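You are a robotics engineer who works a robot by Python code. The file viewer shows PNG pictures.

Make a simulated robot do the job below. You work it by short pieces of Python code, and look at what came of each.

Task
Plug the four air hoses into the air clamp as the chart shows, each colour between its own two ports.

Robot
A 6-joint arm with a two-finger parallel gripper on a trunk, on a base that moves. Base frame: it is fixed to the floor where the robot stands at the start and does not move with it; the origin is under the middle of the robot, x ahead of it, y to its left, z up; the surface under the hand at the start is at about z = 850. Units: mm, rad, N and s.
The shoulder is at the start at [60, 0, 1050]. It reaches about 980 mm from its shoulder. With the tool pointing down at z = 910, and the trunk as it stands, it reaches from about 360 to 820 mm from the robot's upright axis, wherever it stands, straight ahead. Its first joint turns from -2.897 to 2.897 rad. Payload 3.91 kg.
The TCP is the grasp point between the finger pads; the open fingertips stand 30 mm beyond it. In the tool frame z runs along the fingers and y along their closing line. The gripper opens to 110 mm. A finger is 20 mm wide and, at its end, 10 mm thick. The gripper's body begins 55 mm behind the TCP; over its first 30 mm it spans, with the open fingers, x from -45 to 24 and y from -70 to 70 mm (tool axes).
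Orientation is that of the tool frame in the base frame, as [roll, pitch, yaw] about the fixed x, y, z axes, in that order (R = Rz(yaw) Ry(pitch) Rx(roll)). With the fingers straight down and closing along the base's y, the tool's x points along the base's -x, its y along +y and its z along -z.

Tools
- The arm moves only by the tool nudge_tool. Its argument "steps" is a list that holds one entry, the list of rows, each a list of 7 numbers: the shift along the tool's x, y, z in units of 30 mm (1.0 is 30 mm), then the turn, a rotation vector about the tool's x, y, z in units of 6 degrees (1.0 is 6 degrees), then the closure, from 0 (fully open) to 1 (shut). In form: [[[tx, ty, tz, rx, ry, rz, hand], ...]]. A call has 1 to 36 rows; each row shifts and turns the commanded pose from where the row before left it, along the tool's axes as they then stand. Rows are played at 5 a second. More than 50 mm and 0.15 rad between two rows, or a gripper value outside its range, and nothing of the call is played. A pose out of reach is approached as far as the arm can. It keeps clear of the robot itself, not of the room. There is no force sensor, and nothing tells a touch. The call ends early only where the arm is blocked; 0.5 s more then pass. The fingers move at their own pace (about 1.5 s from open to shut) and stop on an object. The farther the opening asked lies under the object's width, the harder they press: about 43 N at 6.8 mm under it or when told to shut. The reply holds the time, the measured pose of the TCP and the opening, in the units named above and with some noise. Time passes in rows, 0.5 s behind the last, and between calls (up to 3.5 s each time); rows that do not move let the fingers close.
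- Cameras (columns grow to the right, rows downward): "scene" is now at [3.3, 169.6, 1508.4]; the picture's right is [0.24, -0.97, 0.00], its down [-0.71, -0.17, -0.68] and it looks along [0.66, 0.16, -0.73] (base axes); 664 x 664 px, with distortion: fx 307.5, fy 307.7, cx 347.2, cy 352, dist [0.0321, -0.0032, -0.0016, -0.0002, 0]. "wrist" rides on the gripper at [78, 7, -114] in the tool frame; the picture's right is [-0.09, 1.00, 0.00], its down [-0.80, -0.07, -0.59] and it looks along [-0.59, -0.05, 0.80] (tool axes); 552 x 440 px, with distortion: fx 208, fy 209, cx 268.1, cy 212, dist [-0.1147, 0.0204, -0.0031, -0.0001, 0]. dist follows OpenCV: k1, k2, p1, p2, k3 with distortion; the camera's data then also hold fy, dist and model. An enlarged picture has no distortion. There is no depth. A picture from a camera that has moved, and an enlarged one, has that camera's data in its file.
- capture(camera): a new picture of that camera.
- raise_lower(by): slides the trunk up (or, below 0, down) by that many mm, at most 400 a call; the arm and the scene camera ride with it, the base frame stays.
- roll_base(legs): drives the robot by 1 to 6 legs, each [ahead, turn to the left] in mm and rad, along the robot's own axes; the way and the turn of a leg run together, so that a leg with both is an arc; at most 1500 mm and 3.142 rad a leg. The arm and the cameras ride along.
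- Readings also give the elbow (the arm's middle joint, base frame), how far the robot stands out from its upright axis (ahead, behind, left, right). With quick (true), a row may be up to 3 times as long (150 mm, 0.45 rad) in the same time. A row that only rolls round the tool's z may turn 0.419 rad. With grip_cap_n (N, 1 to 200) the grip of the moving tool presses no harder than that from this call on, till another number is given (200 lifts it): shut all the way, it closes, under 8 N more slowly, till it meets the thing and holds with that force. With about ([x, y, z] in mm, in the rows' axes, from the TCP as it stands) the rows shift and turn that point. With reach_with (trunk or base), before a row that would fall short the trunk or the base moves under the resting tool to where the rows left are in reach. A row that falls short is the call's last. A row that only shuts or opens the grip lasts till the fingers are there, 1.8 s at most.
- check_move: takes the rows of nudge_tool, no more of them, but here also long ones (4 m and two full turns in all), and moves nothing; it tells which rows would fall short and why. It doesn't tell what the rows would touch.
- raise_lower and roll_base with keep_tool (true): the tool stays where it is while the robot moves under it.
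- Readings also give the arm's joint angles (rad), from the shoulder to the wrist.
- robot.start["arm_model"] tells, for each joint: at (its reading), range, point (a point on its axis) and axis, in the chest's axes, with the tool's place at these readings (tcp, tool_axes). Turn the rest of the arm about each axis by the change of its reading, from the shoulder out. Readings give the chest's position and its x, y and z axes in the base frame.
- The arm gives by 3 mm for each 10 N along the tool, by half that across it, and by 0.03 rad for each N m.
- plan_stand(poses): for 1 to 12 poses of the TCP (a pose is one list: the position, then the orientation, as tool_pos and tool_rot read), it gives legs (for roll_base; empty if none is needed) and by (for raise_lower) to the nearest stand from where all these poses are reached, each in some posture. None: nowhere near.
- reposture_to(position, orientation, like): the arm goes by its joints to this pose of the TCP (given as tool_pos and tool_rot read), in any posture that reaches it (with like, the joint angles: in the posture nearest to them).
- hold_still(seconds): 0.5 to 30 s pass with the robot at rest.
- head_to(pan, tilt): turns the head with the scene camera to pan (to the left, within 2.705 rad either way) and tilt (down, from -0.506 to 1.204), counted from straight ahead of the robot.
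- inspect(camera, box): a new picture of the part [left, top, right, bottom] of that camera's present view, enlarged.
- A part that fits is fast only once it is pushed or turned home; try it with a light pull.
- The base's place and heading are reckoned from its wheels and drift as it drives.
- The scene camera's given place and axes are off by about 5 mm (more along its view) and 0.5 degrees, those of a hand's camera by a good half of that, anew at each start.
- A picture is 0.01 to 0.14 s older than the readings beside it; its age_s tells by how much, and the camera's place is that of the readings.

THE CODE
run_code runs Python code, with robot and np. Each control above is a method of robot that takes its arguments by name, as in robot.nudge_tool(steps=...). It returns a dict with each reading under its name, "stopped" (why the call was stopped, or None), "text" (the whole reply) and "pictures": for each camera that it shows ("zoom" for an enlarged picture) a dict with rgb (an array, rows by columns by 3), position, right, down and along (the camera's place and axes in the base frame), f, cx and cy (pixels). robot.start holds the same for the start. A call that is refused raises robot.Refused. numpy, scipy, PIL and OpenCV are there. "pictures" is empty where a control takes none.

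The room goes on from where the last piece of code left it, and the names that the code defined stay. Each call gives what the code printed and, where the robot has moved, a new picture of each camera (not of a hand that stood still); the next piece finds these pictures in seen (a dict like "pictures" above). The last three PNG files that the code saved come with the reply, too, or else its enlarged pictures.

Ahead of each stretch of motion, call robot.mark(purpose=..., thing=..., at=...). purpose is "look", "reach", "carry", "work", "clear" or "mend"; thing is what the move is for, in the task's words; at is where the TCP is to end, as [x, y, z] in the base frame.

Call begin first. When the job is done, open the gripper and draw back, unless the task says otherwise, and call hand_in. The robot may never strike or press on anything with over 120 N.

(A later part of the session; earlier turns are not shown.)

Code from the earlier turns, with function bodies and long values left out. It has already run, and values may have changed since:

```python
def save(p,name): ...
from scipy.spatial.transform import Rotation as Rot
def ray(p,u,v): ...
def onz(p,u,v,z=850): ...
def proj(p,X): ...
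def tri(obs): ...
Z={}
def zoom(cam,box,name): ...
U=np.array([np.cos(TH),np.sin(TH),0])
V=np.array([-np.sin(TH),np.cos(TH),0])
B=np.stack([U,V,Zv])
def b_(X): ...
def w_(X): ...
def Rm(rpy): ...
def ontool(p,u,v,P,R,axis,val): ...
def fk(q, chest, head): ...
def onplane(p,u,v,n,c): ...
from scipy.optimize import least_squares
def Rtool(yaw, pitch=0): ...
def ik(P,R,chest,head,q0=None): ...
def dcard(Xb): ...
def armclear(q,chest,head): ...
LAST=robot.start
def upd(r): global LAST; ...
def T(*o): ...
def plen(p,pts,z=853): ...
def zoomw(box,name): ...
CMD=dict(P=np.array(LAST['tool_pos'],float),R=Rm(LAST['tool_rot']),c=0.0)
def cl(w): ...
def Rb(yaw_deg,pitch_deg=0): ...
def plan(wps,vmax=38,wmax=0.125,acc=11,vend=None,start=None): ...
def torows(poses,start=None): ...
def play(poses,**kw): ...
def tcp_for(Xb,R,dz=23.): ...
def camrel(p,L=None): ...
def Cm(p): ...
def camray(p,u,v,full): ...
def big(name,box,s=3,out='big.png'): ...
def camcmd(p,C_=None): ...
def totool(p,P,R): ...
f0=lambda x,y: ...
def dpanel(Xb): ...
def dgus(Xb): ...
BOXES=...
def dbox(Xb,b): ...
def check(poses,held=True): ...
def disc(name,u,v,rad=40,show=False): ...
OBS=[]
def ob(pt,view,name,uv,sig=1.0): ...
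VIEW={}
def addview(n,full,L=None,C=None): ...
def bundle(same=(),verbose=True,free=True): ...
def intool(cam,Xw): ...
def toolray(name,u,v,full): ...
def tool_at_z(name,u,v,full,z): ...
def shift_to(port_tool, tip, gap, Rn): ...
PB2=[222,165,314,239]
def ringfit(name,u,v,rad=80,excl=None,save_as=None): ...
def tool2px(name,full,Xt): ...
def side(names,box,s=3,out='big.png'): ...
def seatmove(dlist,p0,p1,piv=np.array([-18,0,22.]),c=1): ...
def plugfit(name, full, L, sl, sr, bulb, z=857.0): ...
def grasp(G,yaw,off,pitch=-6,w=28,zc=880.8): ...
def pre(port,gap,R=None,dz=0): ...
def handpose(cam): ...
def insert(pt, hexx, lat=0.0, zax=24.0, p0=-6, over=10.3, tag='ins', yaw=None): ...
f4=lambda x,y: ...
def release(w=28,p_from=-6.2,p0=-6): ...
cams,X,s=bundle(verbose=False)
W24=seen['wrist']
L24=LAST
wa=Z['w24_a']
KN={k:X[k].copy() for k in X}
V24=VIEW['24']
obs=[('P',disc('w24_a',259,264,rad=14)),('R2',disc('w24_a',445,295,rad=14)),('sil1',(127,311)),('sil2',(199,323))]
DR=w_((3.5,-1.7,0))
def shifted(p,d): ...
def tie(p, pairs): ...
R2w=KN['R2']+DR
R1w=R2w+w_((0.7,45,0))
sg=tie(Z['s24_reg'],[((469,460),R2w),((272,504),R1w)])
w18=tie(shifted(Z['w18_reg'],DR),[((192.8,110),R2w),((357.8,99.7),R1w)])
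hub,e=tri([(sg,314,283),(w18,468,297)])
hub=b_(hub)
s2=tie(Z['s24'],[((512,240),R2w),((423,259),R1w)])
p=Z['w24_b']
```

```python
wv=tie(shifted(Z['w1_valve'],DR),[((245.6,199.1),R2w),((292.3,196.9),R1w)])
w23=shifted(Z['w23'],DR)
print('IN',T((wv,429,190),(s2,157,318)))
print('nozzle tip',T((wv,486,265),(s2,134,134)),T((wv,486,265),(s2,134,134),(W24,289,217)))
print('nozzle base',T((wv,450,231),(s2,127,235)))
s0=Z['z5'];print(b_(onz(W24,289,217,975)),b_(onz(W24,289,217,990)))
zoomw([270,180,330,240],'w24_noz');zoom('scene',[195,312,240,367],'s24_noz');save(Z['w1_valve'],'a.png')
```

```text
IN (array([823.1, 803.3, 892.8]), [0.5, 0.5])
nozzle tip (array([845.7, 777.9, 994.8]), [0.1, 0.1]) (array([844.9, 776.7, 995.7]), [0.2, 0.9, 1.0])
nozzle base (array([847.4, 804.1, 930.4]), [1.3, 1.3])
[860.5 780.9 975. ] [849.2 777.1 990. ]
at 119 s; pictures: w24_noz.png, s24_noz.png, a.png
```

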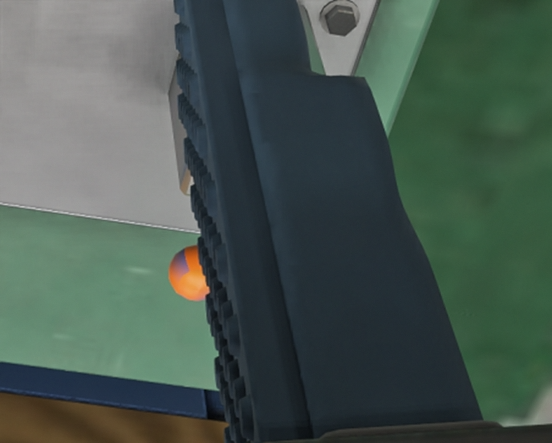

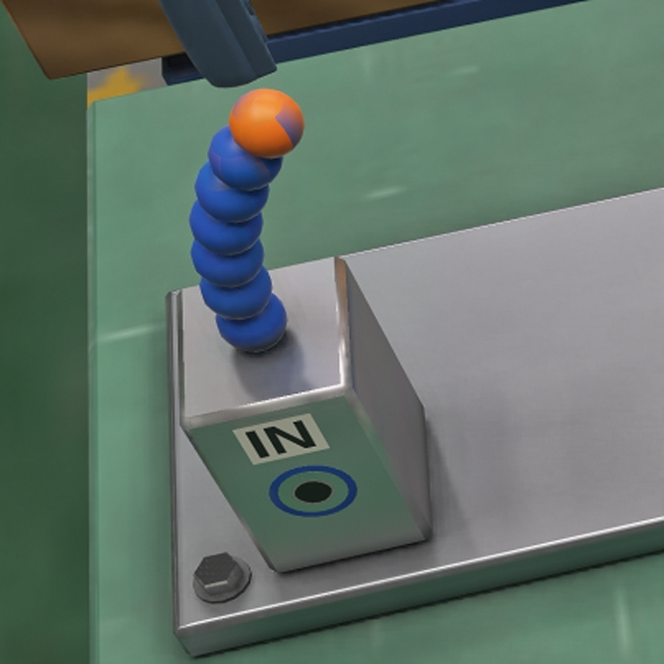

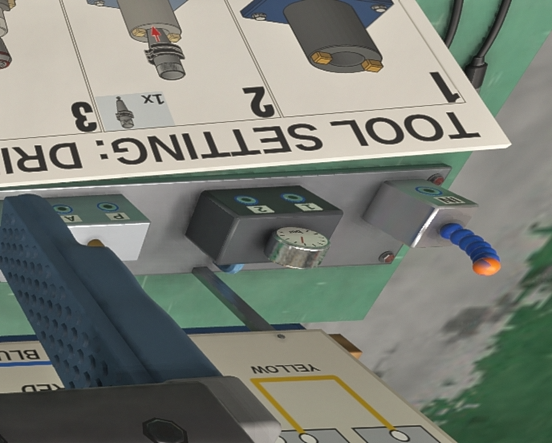

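```python
for k in list(BOXES): b=BOXES[k];BOXES[k]=(b[0]+3.5,b[1]+3.5,b[2]-1.7,b[3]-1.7,b[4],b[5])
BOXES.update(reg=(821,875,600,701,850,927),gauge=(833,856,627,672,925,971),noz=(823,870,782,824,850,929),nozzle=(837,855,768,812,928,1003),plate=(808,925,80,846,850,862))
CARD=dict(u0=534.5,z0=850,u1=689.5,z1=1115,v0=162,v1=585)
def dpanel(Xb):
    Xb=np.atleast_2d(Xb).copy();Xb[:,0]+=np.clip(Xb[:,1]-162,0,420)*0.015;return dcard(Xb)
def dgus(Xb):
    Xb=np.atleast_2d(Xb);out=[]
    for v,u in((247,719.5),(499.5,717.5)):
        a=np.array([u,853.]);e=np.array([-59.,211.]);t=np.clip(((Xb[:,[0,2]]-a)@e)/(e@e),0,1);q=a+t[:,None]*e
        out.append(np.sqrt(((Xb[:,[0,2]]-q)**2).sum(1)+(Xb[:,1]-v)**2))
    return np.min(out,0)
PORT=dict(P=KN['P']+DR,R2=R2w,R1=R1w,IN=w_((823.3,803.3,893)))
G=np.array([738.1,778.7,857]);Rg=Rb(16.6,8)
ps=plan([(w_((712,762,1060)),Rb(16.6,5),cl(28)),(tcp_for(G+[0,0,55],Rg,24),Rg,cl(28))],vmax=40)
o=check(ps,held=False)
robot.mark(purpose='reach',thing='black hose, first plug',at=tcp_for(G,Rg,24).tolist())
r=play(ps)
zoomw([222,120,314,194],'w25')
```

```text
n 11 ik 0.0 | card: forearm axis 181 cam 153 body 108 | fixture: body 59 fingers/plug 70 wrist axis-chart 197 | joint margin 0.76 q end [-0.6, 0.81, 0.0, 1.76, -0.1, 0.44, 0.42]
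t 121.5 stopped None tcp(b) [737.1 778.5 938.5] rpy [-3.136, 0.139, -2.618] w 28.4 q [-0.606, 0.806, 0.0, 1.752, -0.113, 0.454, 0.428] chest(b) [ 198.8  452.3 1180.3] base [89.8, 489.1, 0.247]
   rows 11 meas-cmd [2.2, 0.8, 2.7] [0.0058, 0.0006, 0.0016]
at 121 s; pictures: scene, wrist, w25.png
```

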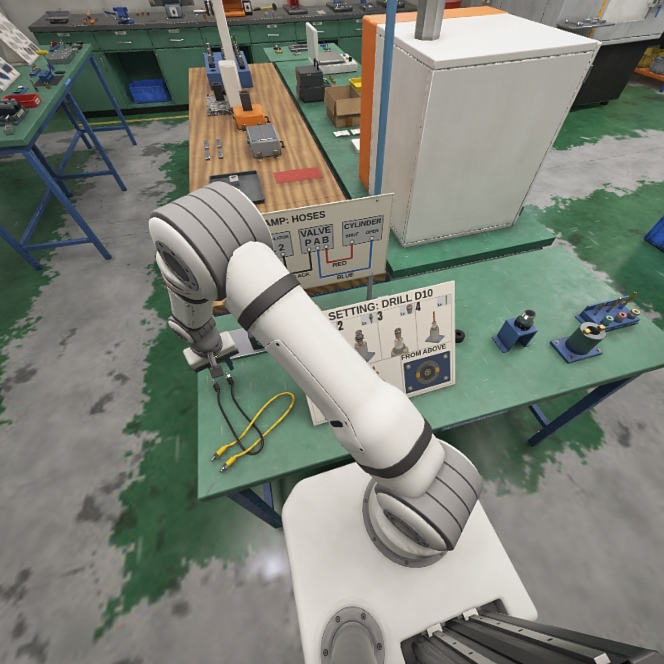

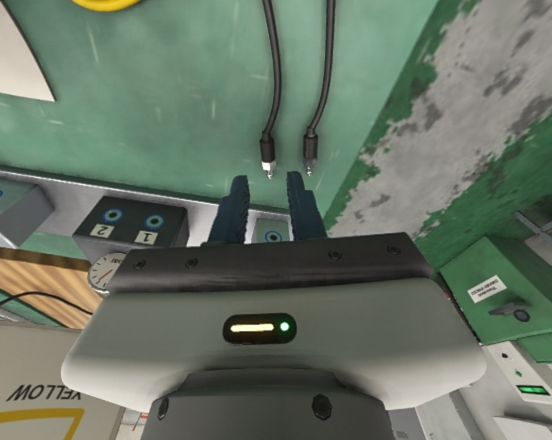

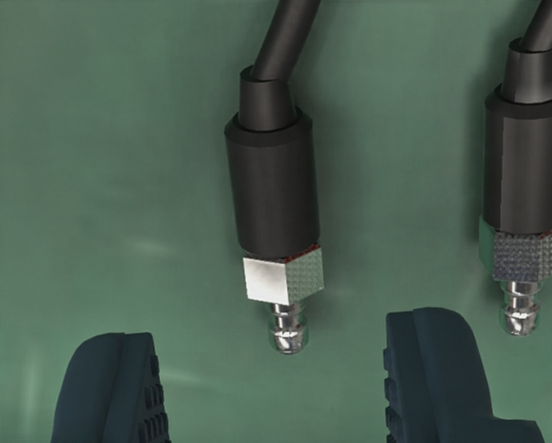

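```python
W25=seen['wrist'];L25=LAST
G,yaw,off=plugfit('w25',W25,LAST,(225,131),(313,121),(289,335))
zoomw([88,180,180,254],'w25_reg');zoomw([228,190,320,264],'w25_IN');zoomw([0,60,92,210],'w25_P')
```

```text
sleeve width 13.89 (14.2) length 39.32 (38.8) grasp [737.9 778.8 857. ] yaw 16.6 hand is off its command by [1.3 0.1 2. ]
at 121 s; pictures: w25_reg.png, w25_IN.png, w25_P.png
```

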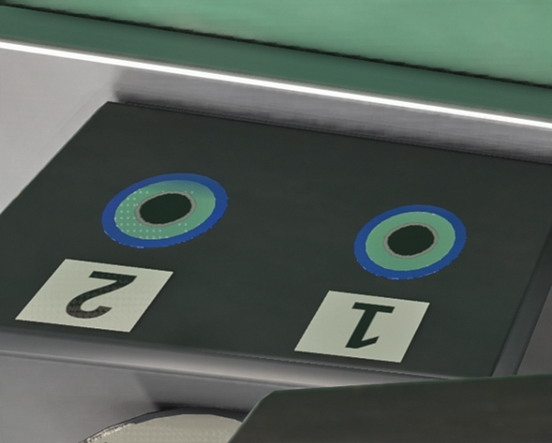

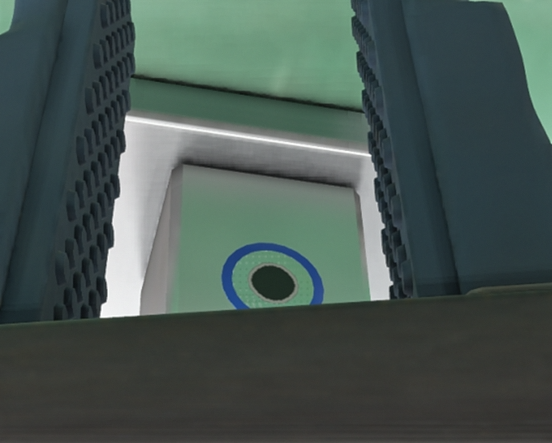

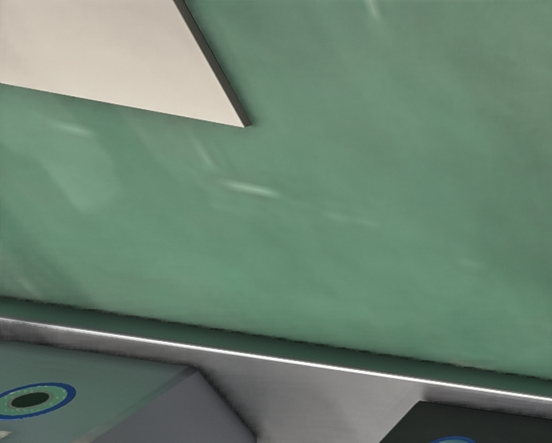

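```python
OLD={'1','4','5','6','7','8','14','18','21'}
def bundle(same=(),verbose=True):
    vs=sorted({o[1] for o in OBS});pts=sorted({o[0] for o in OBS});X0=[]
    for p in pts:
        A=np.eye(3)*1e-9;b=np.zeros(3)
        for pt,vw,d,s in OBS:
            if pt==p: dd=VIEW[vw]['R']@d;M=np.eye(3)-np.outer(dd,dd);A+=M;b+=M@(VIEW[vw]['P']+(DR if vw in OLD else 0))
        X0.append(np.linalg.solve(A,b))
    nv=len(vs);C0=w_((800,560,890))
    def unpack(x):
        Rc=Rot.from_rotvec(x[:3]/1000).as_matrix();out={};g=x[-6:];Rg_=Rot.from_rotvec(g[3:]/1000).as_matrix()
        for i,v in enumerate(vs):
            y=x[6+6*i:12+6*i];V_=VIEW[v];P=V_['P']+y[:3]+V_['R']@x[3:6];R=V_['R']@Rot.from_rotvec(y[3:]/1000).as_matrix()@Rc
            if v in OLD: P=Rg_@(P-C0)+C0+DR+g[:3];R=Rg_@R
            out[v]=(P,R)
        return out,dict(zip(pts,x[6+6*nv:-6].reshape(-1,3)))
    def res(x):
        cams,X=unpack(x);r=[x[:3]/4,x[3:6]/1.5,x[-6:]/np.array([4,4,0.7,1,1,10])]
        for i,v in enumerate(vs):
            k=np.sqrt(VIEW[v]['k']);r+=[x[6+6*i:9+6*i]/0.8*k,x[9+6*i:12+6*i]/2.5*k]
        for pt,vw,d,s in OBS:
            P,R=cams[vw];c=R.T@(X[pt]-P);r.append((c/np.linalg.norm(c)-d)/s)
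        for a,b in same: r.append([(X[a][2]-X[b][2])/0.15])
        return np.concatenate(r)
    s=least_squares(res,np.r_[np.zeros(6+6*nv),np.ravel(X0),np.zeros(6)]);cams,X=unpack(s.x)
    print('cost',round(2*s.cost,1),'n',len(OBS),'mount',s.x[:6].round(1),'stand',s.x[-6:].round(1))
    if verbose:
        for p in pts:print(' ',p,b_(X[p]).round(1))
    return cams,X,s
addview('25',W25,L25)
for pt_,vw,nm,uv,rad in [('R2','25','w25_reg',(165,208),40),('R1','25','w25_reg',(410,240),40),('IN','25','w25_IN',(272,282),40),('P','25','w25_P',(29,400),28),('P','24','w24_a',(259,264),14),('R2','24','w24_reg',(207,186),25),('IN','1','w1_valve',(429,190),12)]:
    ob(pt_,vw,nm,disc(nm,*uv,rad=rad,show=True),0.5)
ob('footL','25','w25_P',(245,127),1.2);ob('footL','24','w24_a',(394,135),1.2);ob('footL','4','w4_card',(463,77),1.5)
SAME=[('R2','R1'),('R1','IN'),('P','R2'),('A','P'),('B','A'),('SHUT','B'),('OPEN','SHUT')]
cams,X,s=bundle(SAME)
PORT.update({k:X[k].copy() for k in('P','R2','R1','IN')})
```

```text
w25_reg [[165.0, 208.3, 51.2, 26.9], [165.0, 208.3, 51.7, 27.3], [165.0, 208.3, 52.1, 27.6]]
w25_reg [[410.3, 239.9, 45.0, 27.6], [410.3, 239.9, 45.5, 28.0], [410.3, 239.9, 45.9, 28.4]]
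w25_IN [[272.7, 282.5, 41.7, 30.9], [272.7, 282.5, 42.2, 31.3], [272.7, 282.5, 42.5, 31.7]]
w25_P [[29.7, 399.5, 37.7, 11.3], [29.7, 399.5, 38.3, 11.8], [29.7, 399.5, 38.9, 12.3]]
w24_a [[259.4, 263.6, 10.4, 3.4], [259.4, 263.7, 11.0, 3.9], [259.4, 263.7, 11.6, 4.3]]
w24_reg [[207.6, 186.1, 26.3, 11.2], [207.5, 186.0, 26.9, 11.7], [207.6, 186.0, 27.4, 12.1]]
w1_valve [[428.3, 190.2, 9.7, 2.2], [428.3, 190.1, 10.5, 2.7], [428.2, 190.1, 11.2, 3.3]]
cost 34.5 n 81 mount [-0.2 -0.3  0.5 -0.1 -0.4 -0.1] stand [ 0.1 -0.3  0.1  0.1  0.   4.4]
  A [818.5 448.1 893.2]
  B [817.9 403.1 893.2]
  IN [822.3 802.4 893.2]
  OPEN [814.8 153.2 893.2]
  P [819.  493.1 893.2]
  R1 [821.  672.8 893.2]
  R2 [820.6 627.9 893.2]
  SHUT [816.2 263.2 893.2]
  bolt [817.1  91.5 868.5]
  cardTR [ 690.4  161.3 1115.9]
  foot [729.8 161.6 853.4]
  footL [724.1 581.5 854.1]
  gauge [828.1 638.8 957.8]
  nut [689.7  69.6 873.4]
  pc [806.2  79.1 862.3]
  sil1 [840.6 423.4 950. ]
  sil2 [839.5 466.8 951.1]
  vtop [821.9 519.6 926.3]
at 121 s; pictures: none, as the robot has not moved
```

```python
YAWI=-0.65;AX=w_((np.cos(np.radians(YAWI)),np.sin(np.radians(YAWI)),0))
def tipfor(p,x=-33.):
    t=np.radians(p);return np.array([x,0,24.2/np.cos(t)-np.tan(t)*x])
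r=grasp(G,yaw,off,pitch=8,zc=881.0)
zoomw(PB2,'k1_grip')
R8=Rb(YAWI,8);TIP=tipfor(8);Pe=pre(PORT['R2'],8,R8)
if 11.5<r['width']<15:
    b0=b_(CMD['P'])
    ps=plan([(w_((b0[0]+3,b0[1]-4,905)),CMD['R'],1),(w_((760,715,920)),Rb(8,8),1),(w_((773,645,917)),R8,1),(Pe,R8,1)],vmax=22,acc=6)
    o=check(ps);print(b_(Pe))
    robot.mark(purpose='carry',thing='black hose, first plug to REGULATOR 2',at=Pe.tolist())
    if o[:,2].min()>14 and o[:,5].min()>4 and o[:,1].min()>66:
        r=play(ps);zoomw(PB2,'w26_c')
```

```text
n 6 ik 0.0 | card: forearm axis 167 cam 152 body 141 | fixture: body 46 fingers/plug 54 wrist axis-chart 197 | joint margin 0.81 q end [-0.6, 0.92, 0.0, 1.73, -0.13, 0.36, 0.44]
t 123.6 stopped None tcp(b) [733.3 778.9 881.1] rpy [-3.136, 0.139, -2.618] w 12.4 q [-0.607, 0.918, 0.0, 1.731, -0.141, 0.363, 0.459] chest(b) [ 198.8  452.4 1180.3] base [89.8, 489.1, 0.247]
   rows 8 meas-cmd [-0.3, 1.2, 2.1] [0.0057, 0.0006, 0.0008]
n 12 ik 0.0 | card: forearm axis 71 cam 44 body 87 | fixture: body 22 fingers/plug 10 wrist axis-chart 148 | joint margin 0.71 q end [-0.33, 0.8, 0.0, 1.86, -0.14, 0.35, 0.49]
[774.4 628.4 916.4]
t 126.4 stopped None tcp(b) [774.2 627.1 919.1] rpy [-3.136, 0.142, -2.923] w 12.4 q [-0.335, 0.796, 0.0, 1.866, -0.162, 0.351, 0.513] chest(b) [ 198.9  452.4 1180.3] base [89.8, 489.1, 0.247]
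   rows 12 meas-cmd [-0.2, -1.4, 2.7] [0.0064, -0.0024, 0.0055]
at 126 s; pictures: scene, wrist, k1_grip.png, w26_c.png
```

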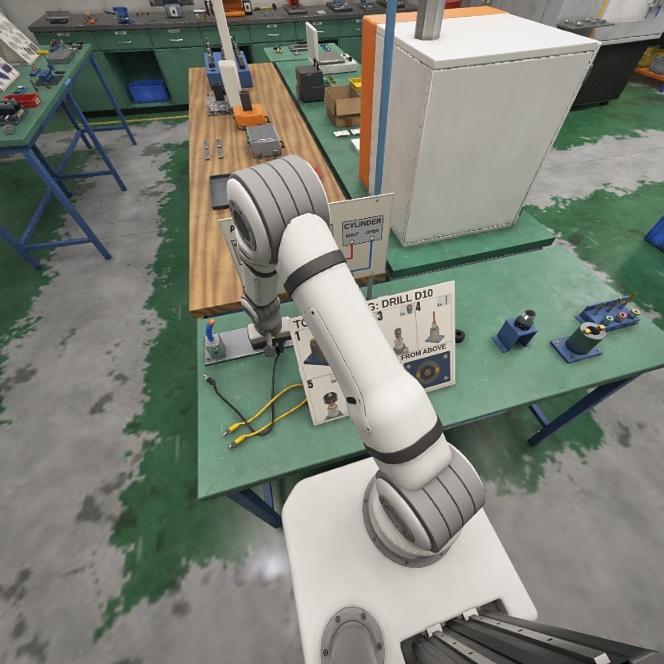

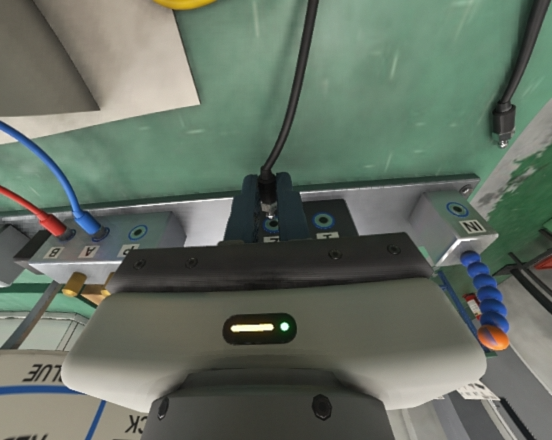

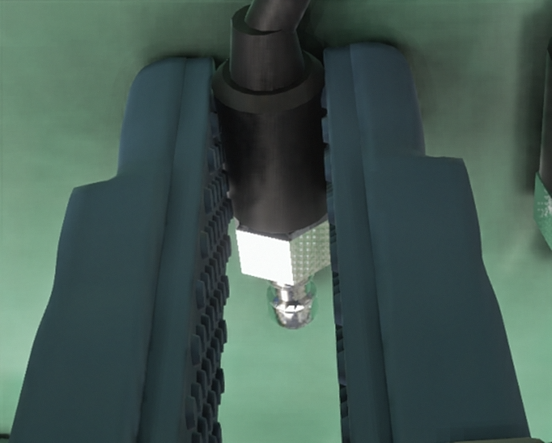

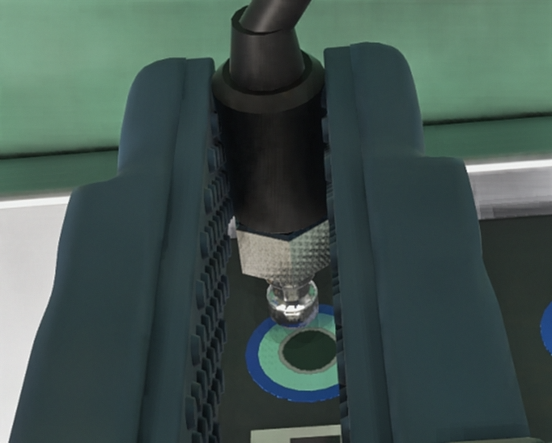

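```python
W26=seen['wrist'];L26=LAST
zoomw([290,185,382,259],'w26_R1');zoomw([90,195,182,269],'w26_P');zoomw([430,80,552,240],'w26_IN');zoomw([160,60,252,134],'w26_foot');zoom('scene',[190,340,320,470],'s26')
```

```text
at 126 s; pictures: w26_IN.png, w26_foot.png, s26.png
```

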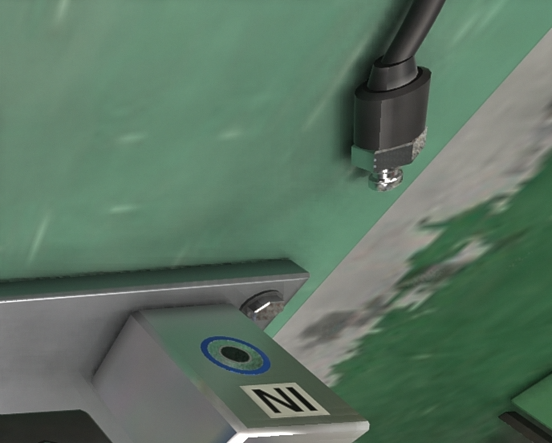

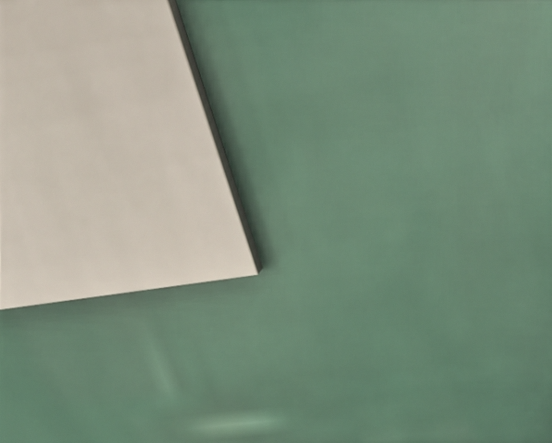

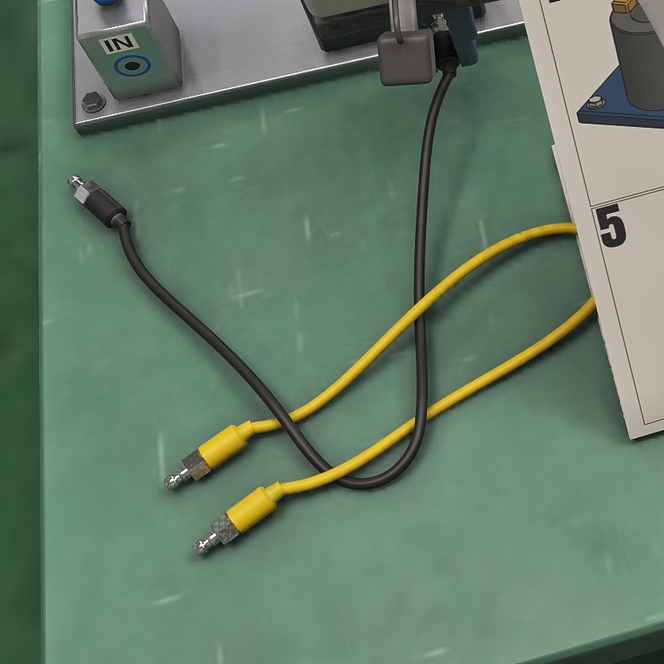

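```python
addview('26',W26,L26)
def seeit(name,full,view,Xw):
    Vw=VIEW[view];d=Cm(full)@(Vw['R'].T@(Xw-Vw['P']));return proj(Z[name],Z[name]['position']+d)[0]
print(seeit('w26_R1',W26,'26',PORT['R1']),seeit('w26_P',W26,'26',PORT['P']))
save(Z['w26_R1'],'a.png');save(Z['w26_P'],'b.png')
ob('R2','26','w26_c',disc('w26_c',310,350,show=True),0.6)
ob('IN','26','w26_IN',disc('w26_IN',235,354,rad=25,show=True),0.5)
ob('footL','26','w26_foot',(258,274),1.2)
big('w26_c',(200,200,380,440),4)
p=Z['w26_IN'];print('k1',b_(onz(p,385,181,857)),b_(onz(p,393,83,857)),'edge',b_(onz(p,450,140,850)))
```

```text
[187.1 208.6] [302.9 214.8]
w26_c [[321.6, 349.3, 79.5, 63.4], [323.1, 349.8, 79.2, 67.8], [323.0, 349.8, 78.9, 68.3]]
w26_IN [[234.6, 353.9, 28.0, 11.1], [234.6, 353.9, 28.5, 11.6], [234.6, 353.9, 28.9, 12.0]]
k1 [777.8 853.2 857. ] [744.5 830.3 857. ] edge [768.6 872.9 850. ]
at 126 s; pictures: a.png, b.png, big.png
```

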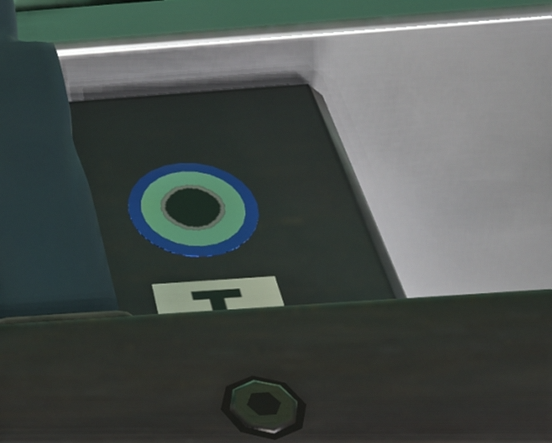

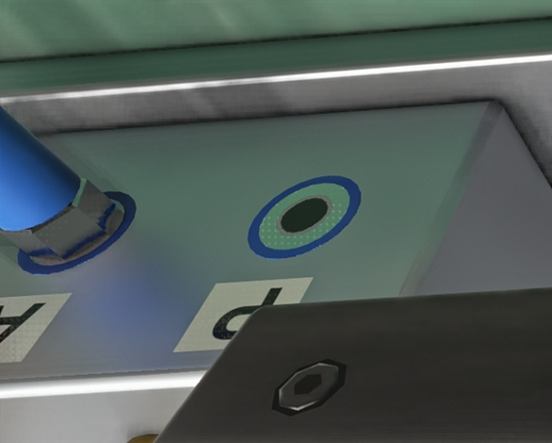

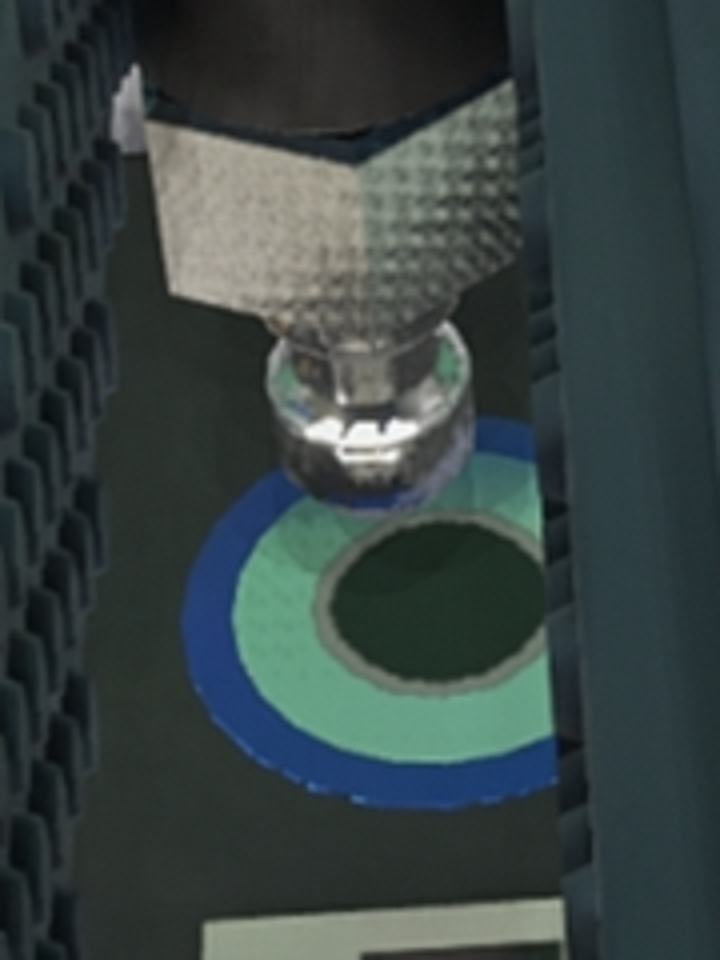

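```python
OBS[:]=[o for o in OBS if not(o[0]=='R2' and o[1]=='26')]
ob('R2','26','w26_c',(310.0,349.9),0.7)
ob('R1','26','w26_R1',disc('w26_R1',193,207,show=True),0.5);ob('P','26','w26_P',disc('w26_P',304,215,show=True),0.5)
cams,X,s=bundle(SAME,verbose=False)
pt=intool(cams['26'],X['R2']);print('R2 in tool',pt.round(2),'axis z there',tipfor(8,pt[0])[2])
Pt,Rt=handpose(cams['26']);print(B@(Pt-CMD['P']),Rot.from_matrix(CMD['R'].T@Rt).as_rotvec().round(4).tolist())
print('bulb',tool_at_z('w26_c',293,305,W26,28.6).round(2),'sleeve',[tool_at_z('w26_c',*q,W26,23.2).round(2).tolist() for q in[(213,85),(324,75)]],'hex',[tool_at_z('w26_c',*q,W26,z).round(2).tolist() for q,z in[((290,240.5),18.5),((293,285),19.6),((236.5,230),21.6),((242.5,273),22.7)]])
```

```text
w26_R1 [[192.4, 207.0, 52.8, 36.1], [192.4, 207.0, 53.3, 36.6], [192.4, 207.0, 53.8, 37.0]]
w26_P [[303.7, 214.8, 49.9, 25.2], [303.8, 214.8, 50.5, 25.6], [303.7, 214.8, 50.9, 26.0]]
cost 36.4 n 86 mount [ 0.3 -0.3  0.8  0.4 -0.3  0.2] stand [-0.7 -0.1  0.2 -0.1 -0.   5.1]
R2 in tool [-42.1   1.9  31.6] axis z there 30.35188760630218
[-0.4 -0.6  2.1] [0.0056, -0.0032, 0.007]
bulb [-30.9   0.2  28.6] sleeve [[8.22, -6.71, 23.2], [8.4, 7.0, 23.2]] hex [[-12.55, 1.1, 18.5], [-20.58, 0.87, 19.6], [-12.4, -5.95, 21.6], [-20.25, -5.99, 22.7]]
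at 126 s; pictures: none, as the robot has not moved
```

```python
ps=insert(pt,-19.9,lat=0.2,zax=24.45,p0=8)
robot.mark(purpose='work',thing='black hose, push plug into REGULATOR 2',at=ps[-1][0].tolist())
r=play(ps)
zoomw(PB2,'w27_c');zoomw([440,60,552,170],'w27_k1');zoom('scene',[190,340,320,470],'s27')
```

```text
travel 23.0 cross correction [ 0.   1.7 -1.2]
t 129.5 stopped None tcp(b) [798.5 628.4 916.6] rpy [3.139, 0.144, -2.922] w 12.3 q [-0.321, 0.833, 0.0, 1.787, -0.126, 0.386, 0.461] chest(b) [ 200.9  452.7 1180.2] base [89.9, 489.1, 0.247]
   rows 15 meas-cmd [3.5, -1.5, 1.4] [-0.002, -0.0083, 0.0045]
at 130 s; pictures: scene, wrist, w27_c.png, w27_k1.png, s27.png
```

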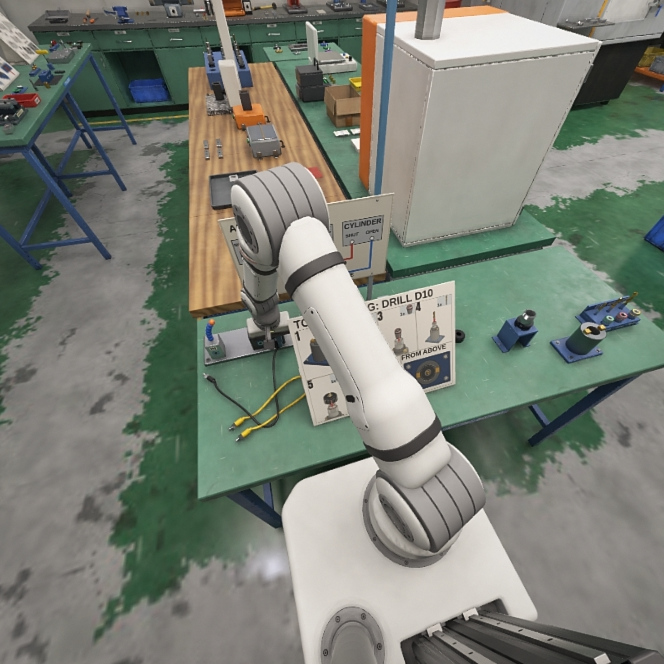

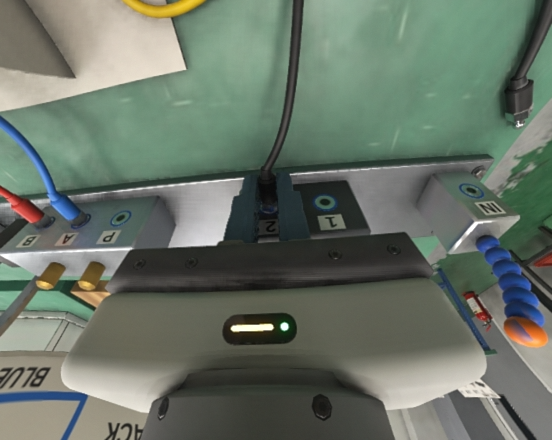

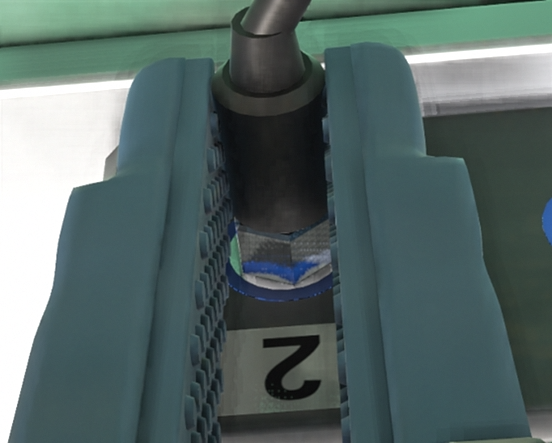

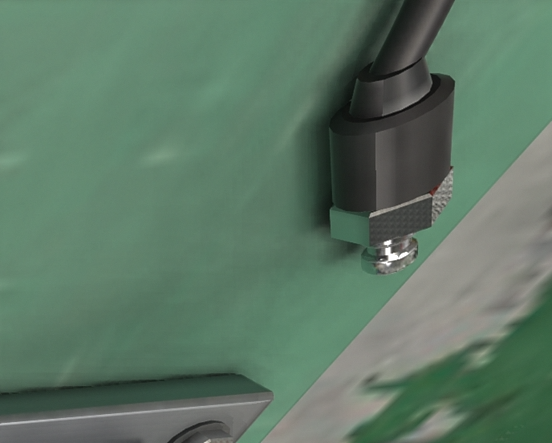

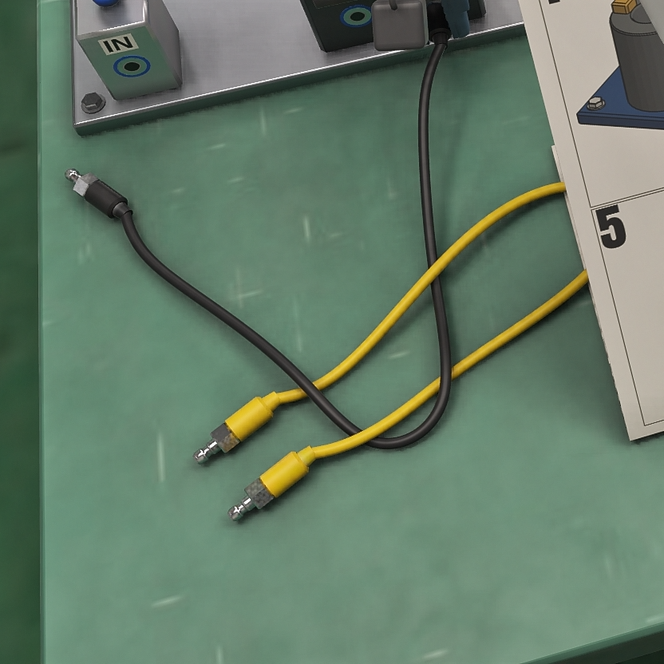

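```python
W27=seen['wrist'];L27=LAST
s27=tie(Z['s27'],[((132,66),PORT['IN']),((357,16),PORT['R1'])])
for n,a,b in[('k1',(70,174),(120,207)),('y1',(198,458),(263,407)),('y2',(234,515),(298,463))]:
    t=b_(onz(s27,*a,857));rr=b_(onz(s27,*b,857));d=t-rr;print(n,t,rr,np.linalg.norm(d).round(1),np.degrees(np.arctan2(d[1],d[0])).round(0))
print('apex',b_(onz(s27,390,443,854)),'KL/Y2',b_(onz(s27,360,437,858)),'KR/Y2',b_(onz(s27,446,378,858)),'KR/Y1',b_(onz(s27,435,272,865)))
p=Z['w27_k1'];t=b_(onz(p,389,256,857));rr=b_(onz(p,392,103,857));d=t-rr;yaw=np.degrees(np.arctan2(d[1],d[0]));print(t,rr,np.linalg.norm(d),yaw)
G=t-d/np.linalg.norm(d)*29.8
def bodyclear(P,R,names):
    Bd=(P+np.array([[x,y,z] for x in np.linspace(-45,24,8) for y in np.linspace(-62,62,15) for z in(-55,-80,-105)])@R.T)@B.T
    return {k:float(dbox(Bd,BOXES[k]).min().round(1)) for k in names}
for pz in(-3,0,3):
    Rg=Rb(yaw,pz);print(pz,G,bodyclear(tcp_for(G,Rg,24),Rg,('noz','nozzle')))
```

```text
k1 [783.5 851.3 857. ] [752.2 824.3 857. ] 41.3 41.0
y1 [585.8 791.8 857. ] [604.6 757.1 857. ] 39.4 119.0
y2 [549.8 776.4 857. ] [568.2 742.7 857. ] 38.4 119.0
apex [566.9 696.4 854. ] KL/Y2 [572.8 710.2 858. ] KR/Y2 [592.8 662.4 858. ] KR/Y1 [653.6 657.5 865. ]
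[783.  852.1 857. ] [752.2 827.1 857. ] 39.73404259454992 39.05934710280488
-3 [759.9 833.4 857. ] {'noz': 4.5, 'nozzle': 4.1}
0 [759.9 833.4 857. ] {'noz': 7.0, 'nozzle': 3.5}
3 [759.9 833.4 857. ] {'noz': 8.7, 'nozzle': 6.4}
at 130 s; pictures: none, as the robot has not moved
```

```python
del BOXES['nozzle']
BOXES.update(noz1=(839,855,795,812,928,972),noz2=(838,854,785,806,965,995),noz3=(837,853,769,790,985,1003))
Rg=Rb(yaw,0)
ps,st=release(p_from=7.8,p0=8)
b0=b_(st['P'])
ps2=plan([(w_((b0[0]-3,b0[1],945)),st['R'],cl(28)),(w_((772,680,966)),Rb(8,6),cl(28)),(w_((755,790,960)),Rb(31,1),cl(28)),(tcp_for(G+[0,0,50],Rg,24),Rg,cl(28))],start=st,vmax=36)
o=check(ps2,held=False)
print([min(bodyclear(p_,R_,('noz','noz1','noz2','noz3','gauge')).values()) for p_,R_,_ in ps2])
robot.mark(purpose='clear',thing='black hose, first plug',at=w_((772,680,966)).tolist())
r=play(ps)
robot.mark(purpose='reach',thing='black hose, second plug',at=tcp_for(G,Rg,24).tolist())
r=play(ps2)
zoomw([222,130,314,204],'w28')
```

```text
n 11 ik 0.0 | card: forearm axis 89 cam 46 body 82 | fixture: body 6 fingers/plug 9 wrist axis-chart 125 | joint margin 0.75 q end [-0.64, 0.95, 0.0, 1.44, -0.0, 0.75, -0.03]
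[11.4, 27.4, 45.9, 50.1, 48.0, 46.7, 36.1, 17.0, 8.0, 5.7, 8.6]
t 130.4 stopped None tcp(b) [797.8 629.6 917.5] rpy [-3.136, 0.144, -2.921] w 28.6 q [-0.325, 0.833, 0.0, 1.782, -0.141, 0.398, 0.48] chest(b) [ 199.3  452.8 1181. ] base [89.7, 489.1, 0.247]
   rows 2 meas-cmd [0.5, -0.2, 2.3] [0.0061, -0.0044, 0.0035]
t 133.0 stopped None tcp(b) [761.7 833.1 932.2] rpy [-3.138, 0.0, -2.23] w 28.6 q [-0.639, 0.951, 0.0, 1.431, -0.005, 0.757, -0.024] chest(b) [ 199.1  452.6 1181. ] base [89.8, 489.1, 0.247]
   rows 11 meas-cmd [1.8, -0.3, 1.2] [0.0036, 0.0, 0.0056]
at 133 s; pictures: scene, wrist, w28.png
```

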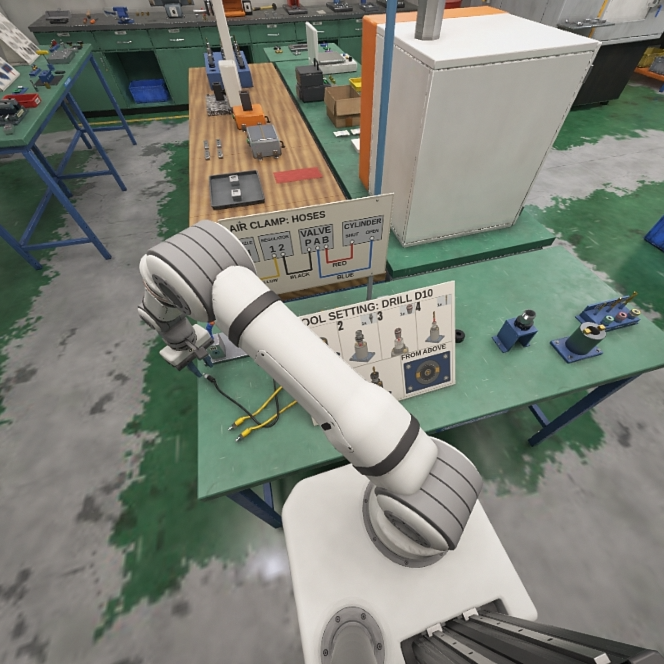

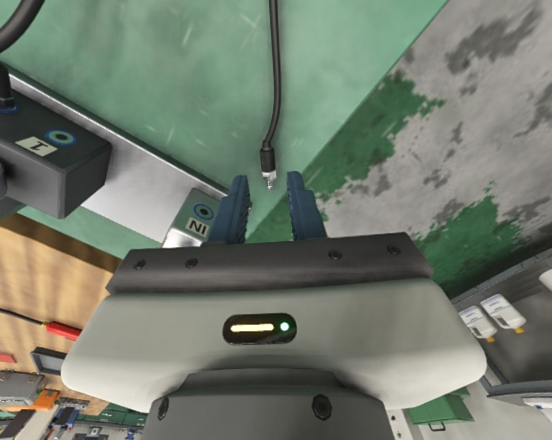

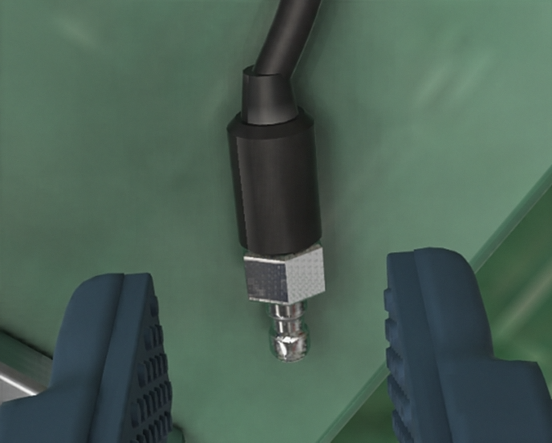

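```python
W28=seen['wrist'];L28=LAST
G,yaw,off=plugfit('w28',W28,LAST,(227,129),(314,121),(289,341))
Rg=Rb(yaw,0);print(bodyclear(tcp_for(G,Rg,24),Rg,('noz','noz1','noz2','noz3')))
zoom('scene',[150,295,240,385],'s28')
```

```text
sleeve width 13.81 (14.2) length 39.08 (38.8) grasp [760.3 833.1 857. ] yaw 38.4 hand is off its command by [1.2 0.4 2. ]
{'noz': 7.0, 'noz1': 5.0, 'noz2': 7.6, 'noz3': 19.5}
at 133 s; pictures: s28.png
```

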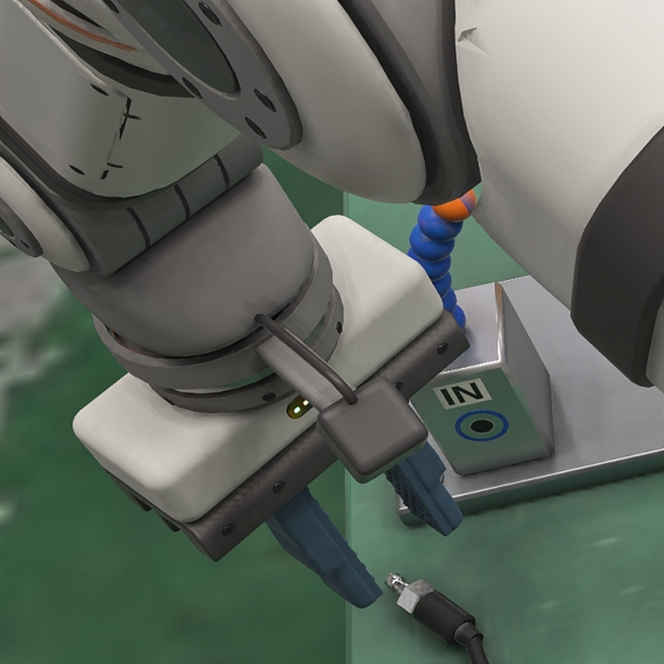

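```python
r=grasp(G,yaw,off,pitch=0,zc=881.0)
zoomw(PB2,'k2_grip')
PORT.update({k:X[k].copy() for k in('P','R2','R1','IN')})
TIP=tipfor(0,-33.5);R4=Rb(YAWI,-4);Pe=pre(PORT['P'],7,R4)
if 11.5<r['width']<15:
    b0=b_(CMD['P'])
    ps=plan([(w_((b0[0]-5,b0[1]-4,912)),CMD['R'],1),(w_((750,750,946)),Rb(20,-2),1),(w_((777,630,947)),Rb(2,-6),1),(w_((779,545,932)),Rb(YAWI,-6),1),(Pe,R4,1)],vmax=25,acc=6)
    o=check(ps);print(b_(Pe))
    robot.mark(purpose='carry',thing='black hose, second plug to VALVE P',at=Pe.tolist())
    if o[:,2].min()>13 and o[:,5].min()>4 and o[:,1].min()>66:
        r=play(ps);zoomw(PB2,'w29_c');zoom('scene',[190,340,320,470],'s29')
```

```text
n 6 ik 0.0 | card: forearm axis 209 cam 182 body 224 | fixture: body 5 fingers/plug 26 wrist axis-chart 190 | joint margin 1.01 q end [-0.64, 1.05, 0.0, 1.41, -0.0, 0.68, -0.02]
t 135.2 stopped None tcp(b) [759.4 831.5 882.6] rpy [-3.141, 0.0, -2.239] w 12.5 q [-0.635, 1.045, 0.0, 1.407, -0.003, 0.688, -0.017] chest(b) [ 199.   452.8 1180.9] base [89.8, 489.1, 0.247]
   rows 8 meas-cmd [0.0, -1.3, 3.6] [0.0006, 0.0, 0.0031]
n 20 ik 0.0 | card: forearm axis 98 cam 23 body 58 | fixture: body 6 fingers/plug 7 wrist axis-chart 103 | joint margin 0.77 q end [-0.06, 0.82, 0.0, 1.8, 0.01, 0.59, 0.08]
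[778.4 494.4 918.6]
t 139.7 stopped None tcp(b) [779.  492.7 920.9] rpy [-3.134, -0.069, -2.919] w 12.5 q [-0.066, 0.817, 0.0, 1.801, 0.0, 0.593, 0.091] chest(b) [ 199.1  452.9 1180.9] base [89.8, 489.1, 0.247]
   rows 20 meas-cmd [0.6, -1.6, 2.3] [0.0075, -0.0008, 0.0016]
at 140 s; pictures: scene, wrist, k2_grip.png, w29_c.png, s29.png
```

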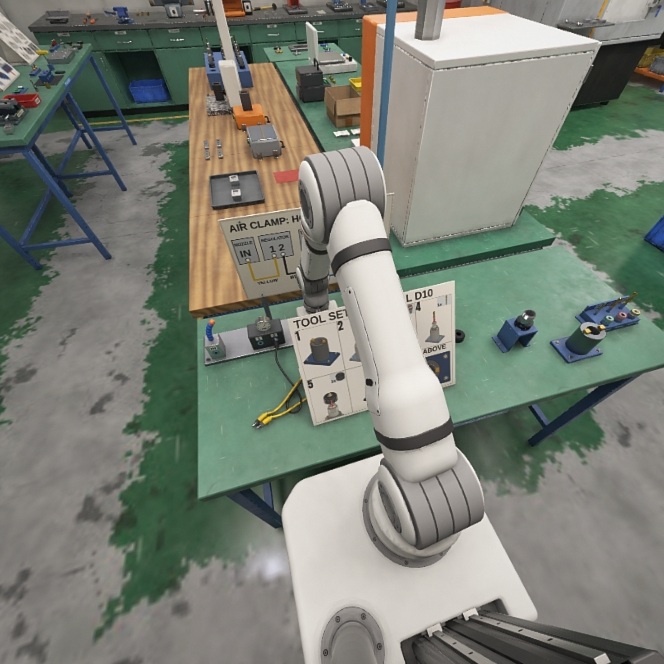

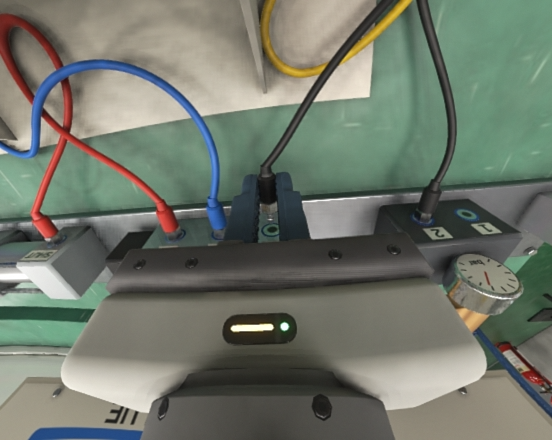

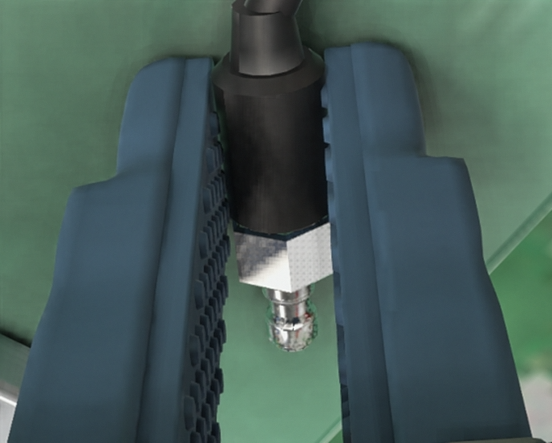

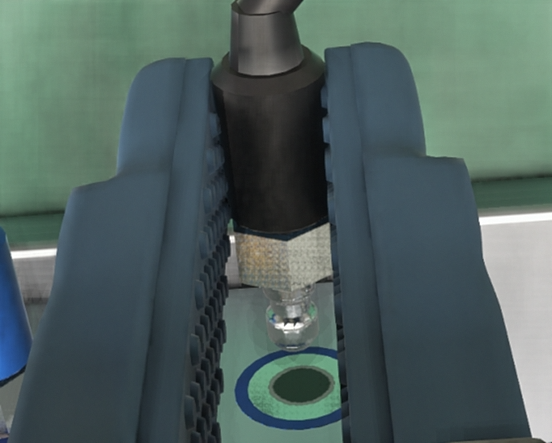

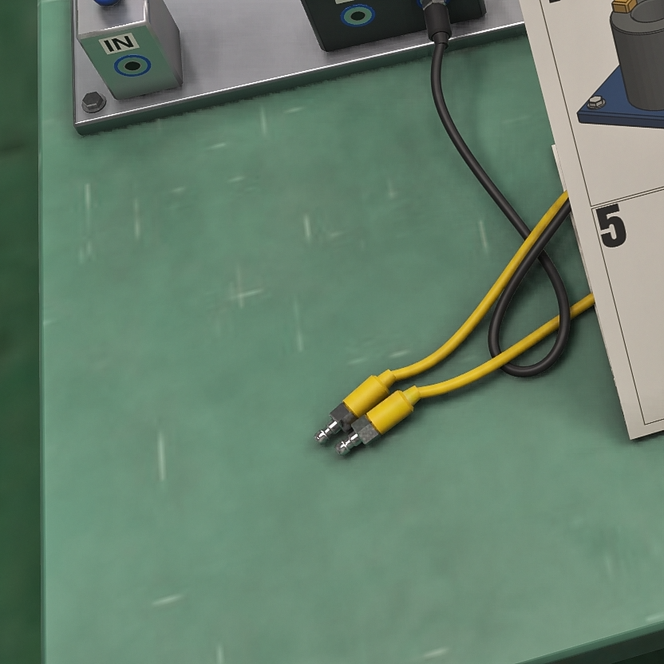

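```python
W29=seen['wrist'];L29=LAST
zoomw([410,180,502,254],'w29_reg');zoomw([330,60,422,134],'w29_foot');zoomw([150,190,242,264],'w29_AB')
```

```text
at 140 s; pictures: w29_reg.png, w29_foot.png, w29_AB.png
```

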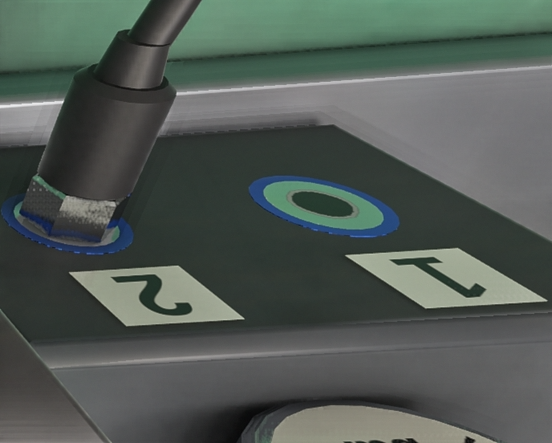

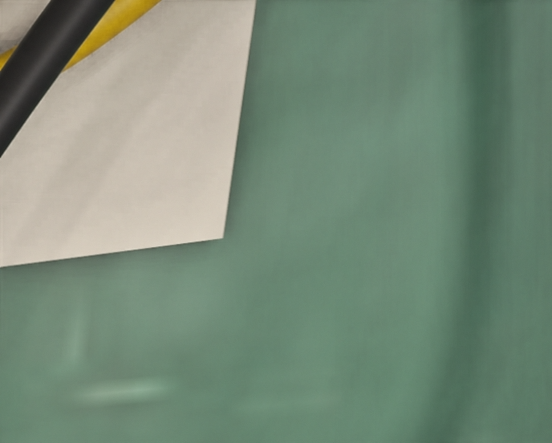

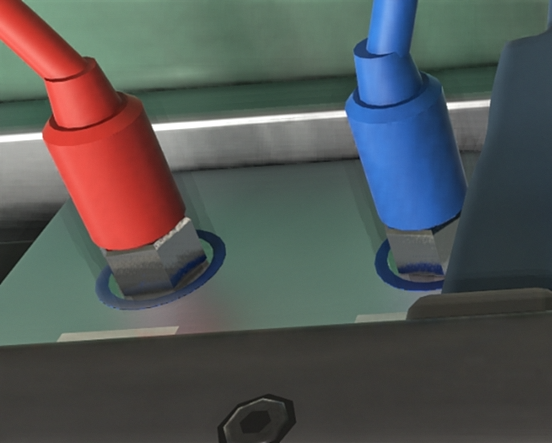

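```python
addview('29',W29,L29)
ob('P','29','w29_c',disc('w29_c',301,385,show=True),0.5);ob('R1','29','w29_reg',disc('w29_reg',322,204,rad=45,show=True),0.5)
ob('footL','29','w29_foot',(223,238),1.0);ob('B','29','w29_AB',(160,266.5),1.5);ob('R2','29','w29_reg',(66,221),1.5)
cams,X,s=bundle(SAME,verbose=False)
pt=intool(cams['29'],X['P']);print('P in tool',pt.round(2),b_(X['footL']))
Pt,Rt=handpose(cams['29']);print(B@(Pt-CMD['P']),Rot.from_matrix(CMD['R'].T@Rt).as_rotvec().round(4).tolist())
print('bulb',tool_at_z('w29_c',292,326,W29,24.6).round(2),'sleeve',[tool_at_z('w29_c',*q,W29,24.6).round(2).tolist() for q in[(213,76),(325,68)]],'hex',[tool_at_z('w29_c',*q,W29,z).round(2).tolist() for q,z in[((288,240),16.9),((292,291),16.9),((235,232),20.4),((240,282),20.4)]])
big('w29_c',(200,200,380,440),4)
```

```text
w29_c [[301.1, 384.8, 54.6, 32.4], [301.1, 384.8, 55.3, 33.0], [301.1, 384.8, 55.8, 33.5]]
w29_reg [[322.1, 203.7, 62.4, 18.7], [322.1, 203.7, 62.9, 19.1], [322.1, 203.7, 63.4, 19.5]]
cost 37.0 n 91 mount [ 0.3 -0.3  0.7  0.4 -0.3  0.3] stand [-0.5 -0.3  0.3 -0.  -0.   5.6]
P in tool [-42.1   0.4  23.9] [723.9 582.  853.9]
[ 0.1 -0.3  1.3] [0.0054, 0.0002, 0.0039]
bulb [-31.5  -0.1  24.6] sleeve [[8.76, -6.71, 24.6], [8.65, 7.18, 24.6]] hex [[-11.32, 0.92, 16.9], [-19.52, 0.78, 16.9], [-11.86, -6.06, 20.4], [-20.02, -6.26, 20.4]]
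at 140 s; pictures: big.png
```

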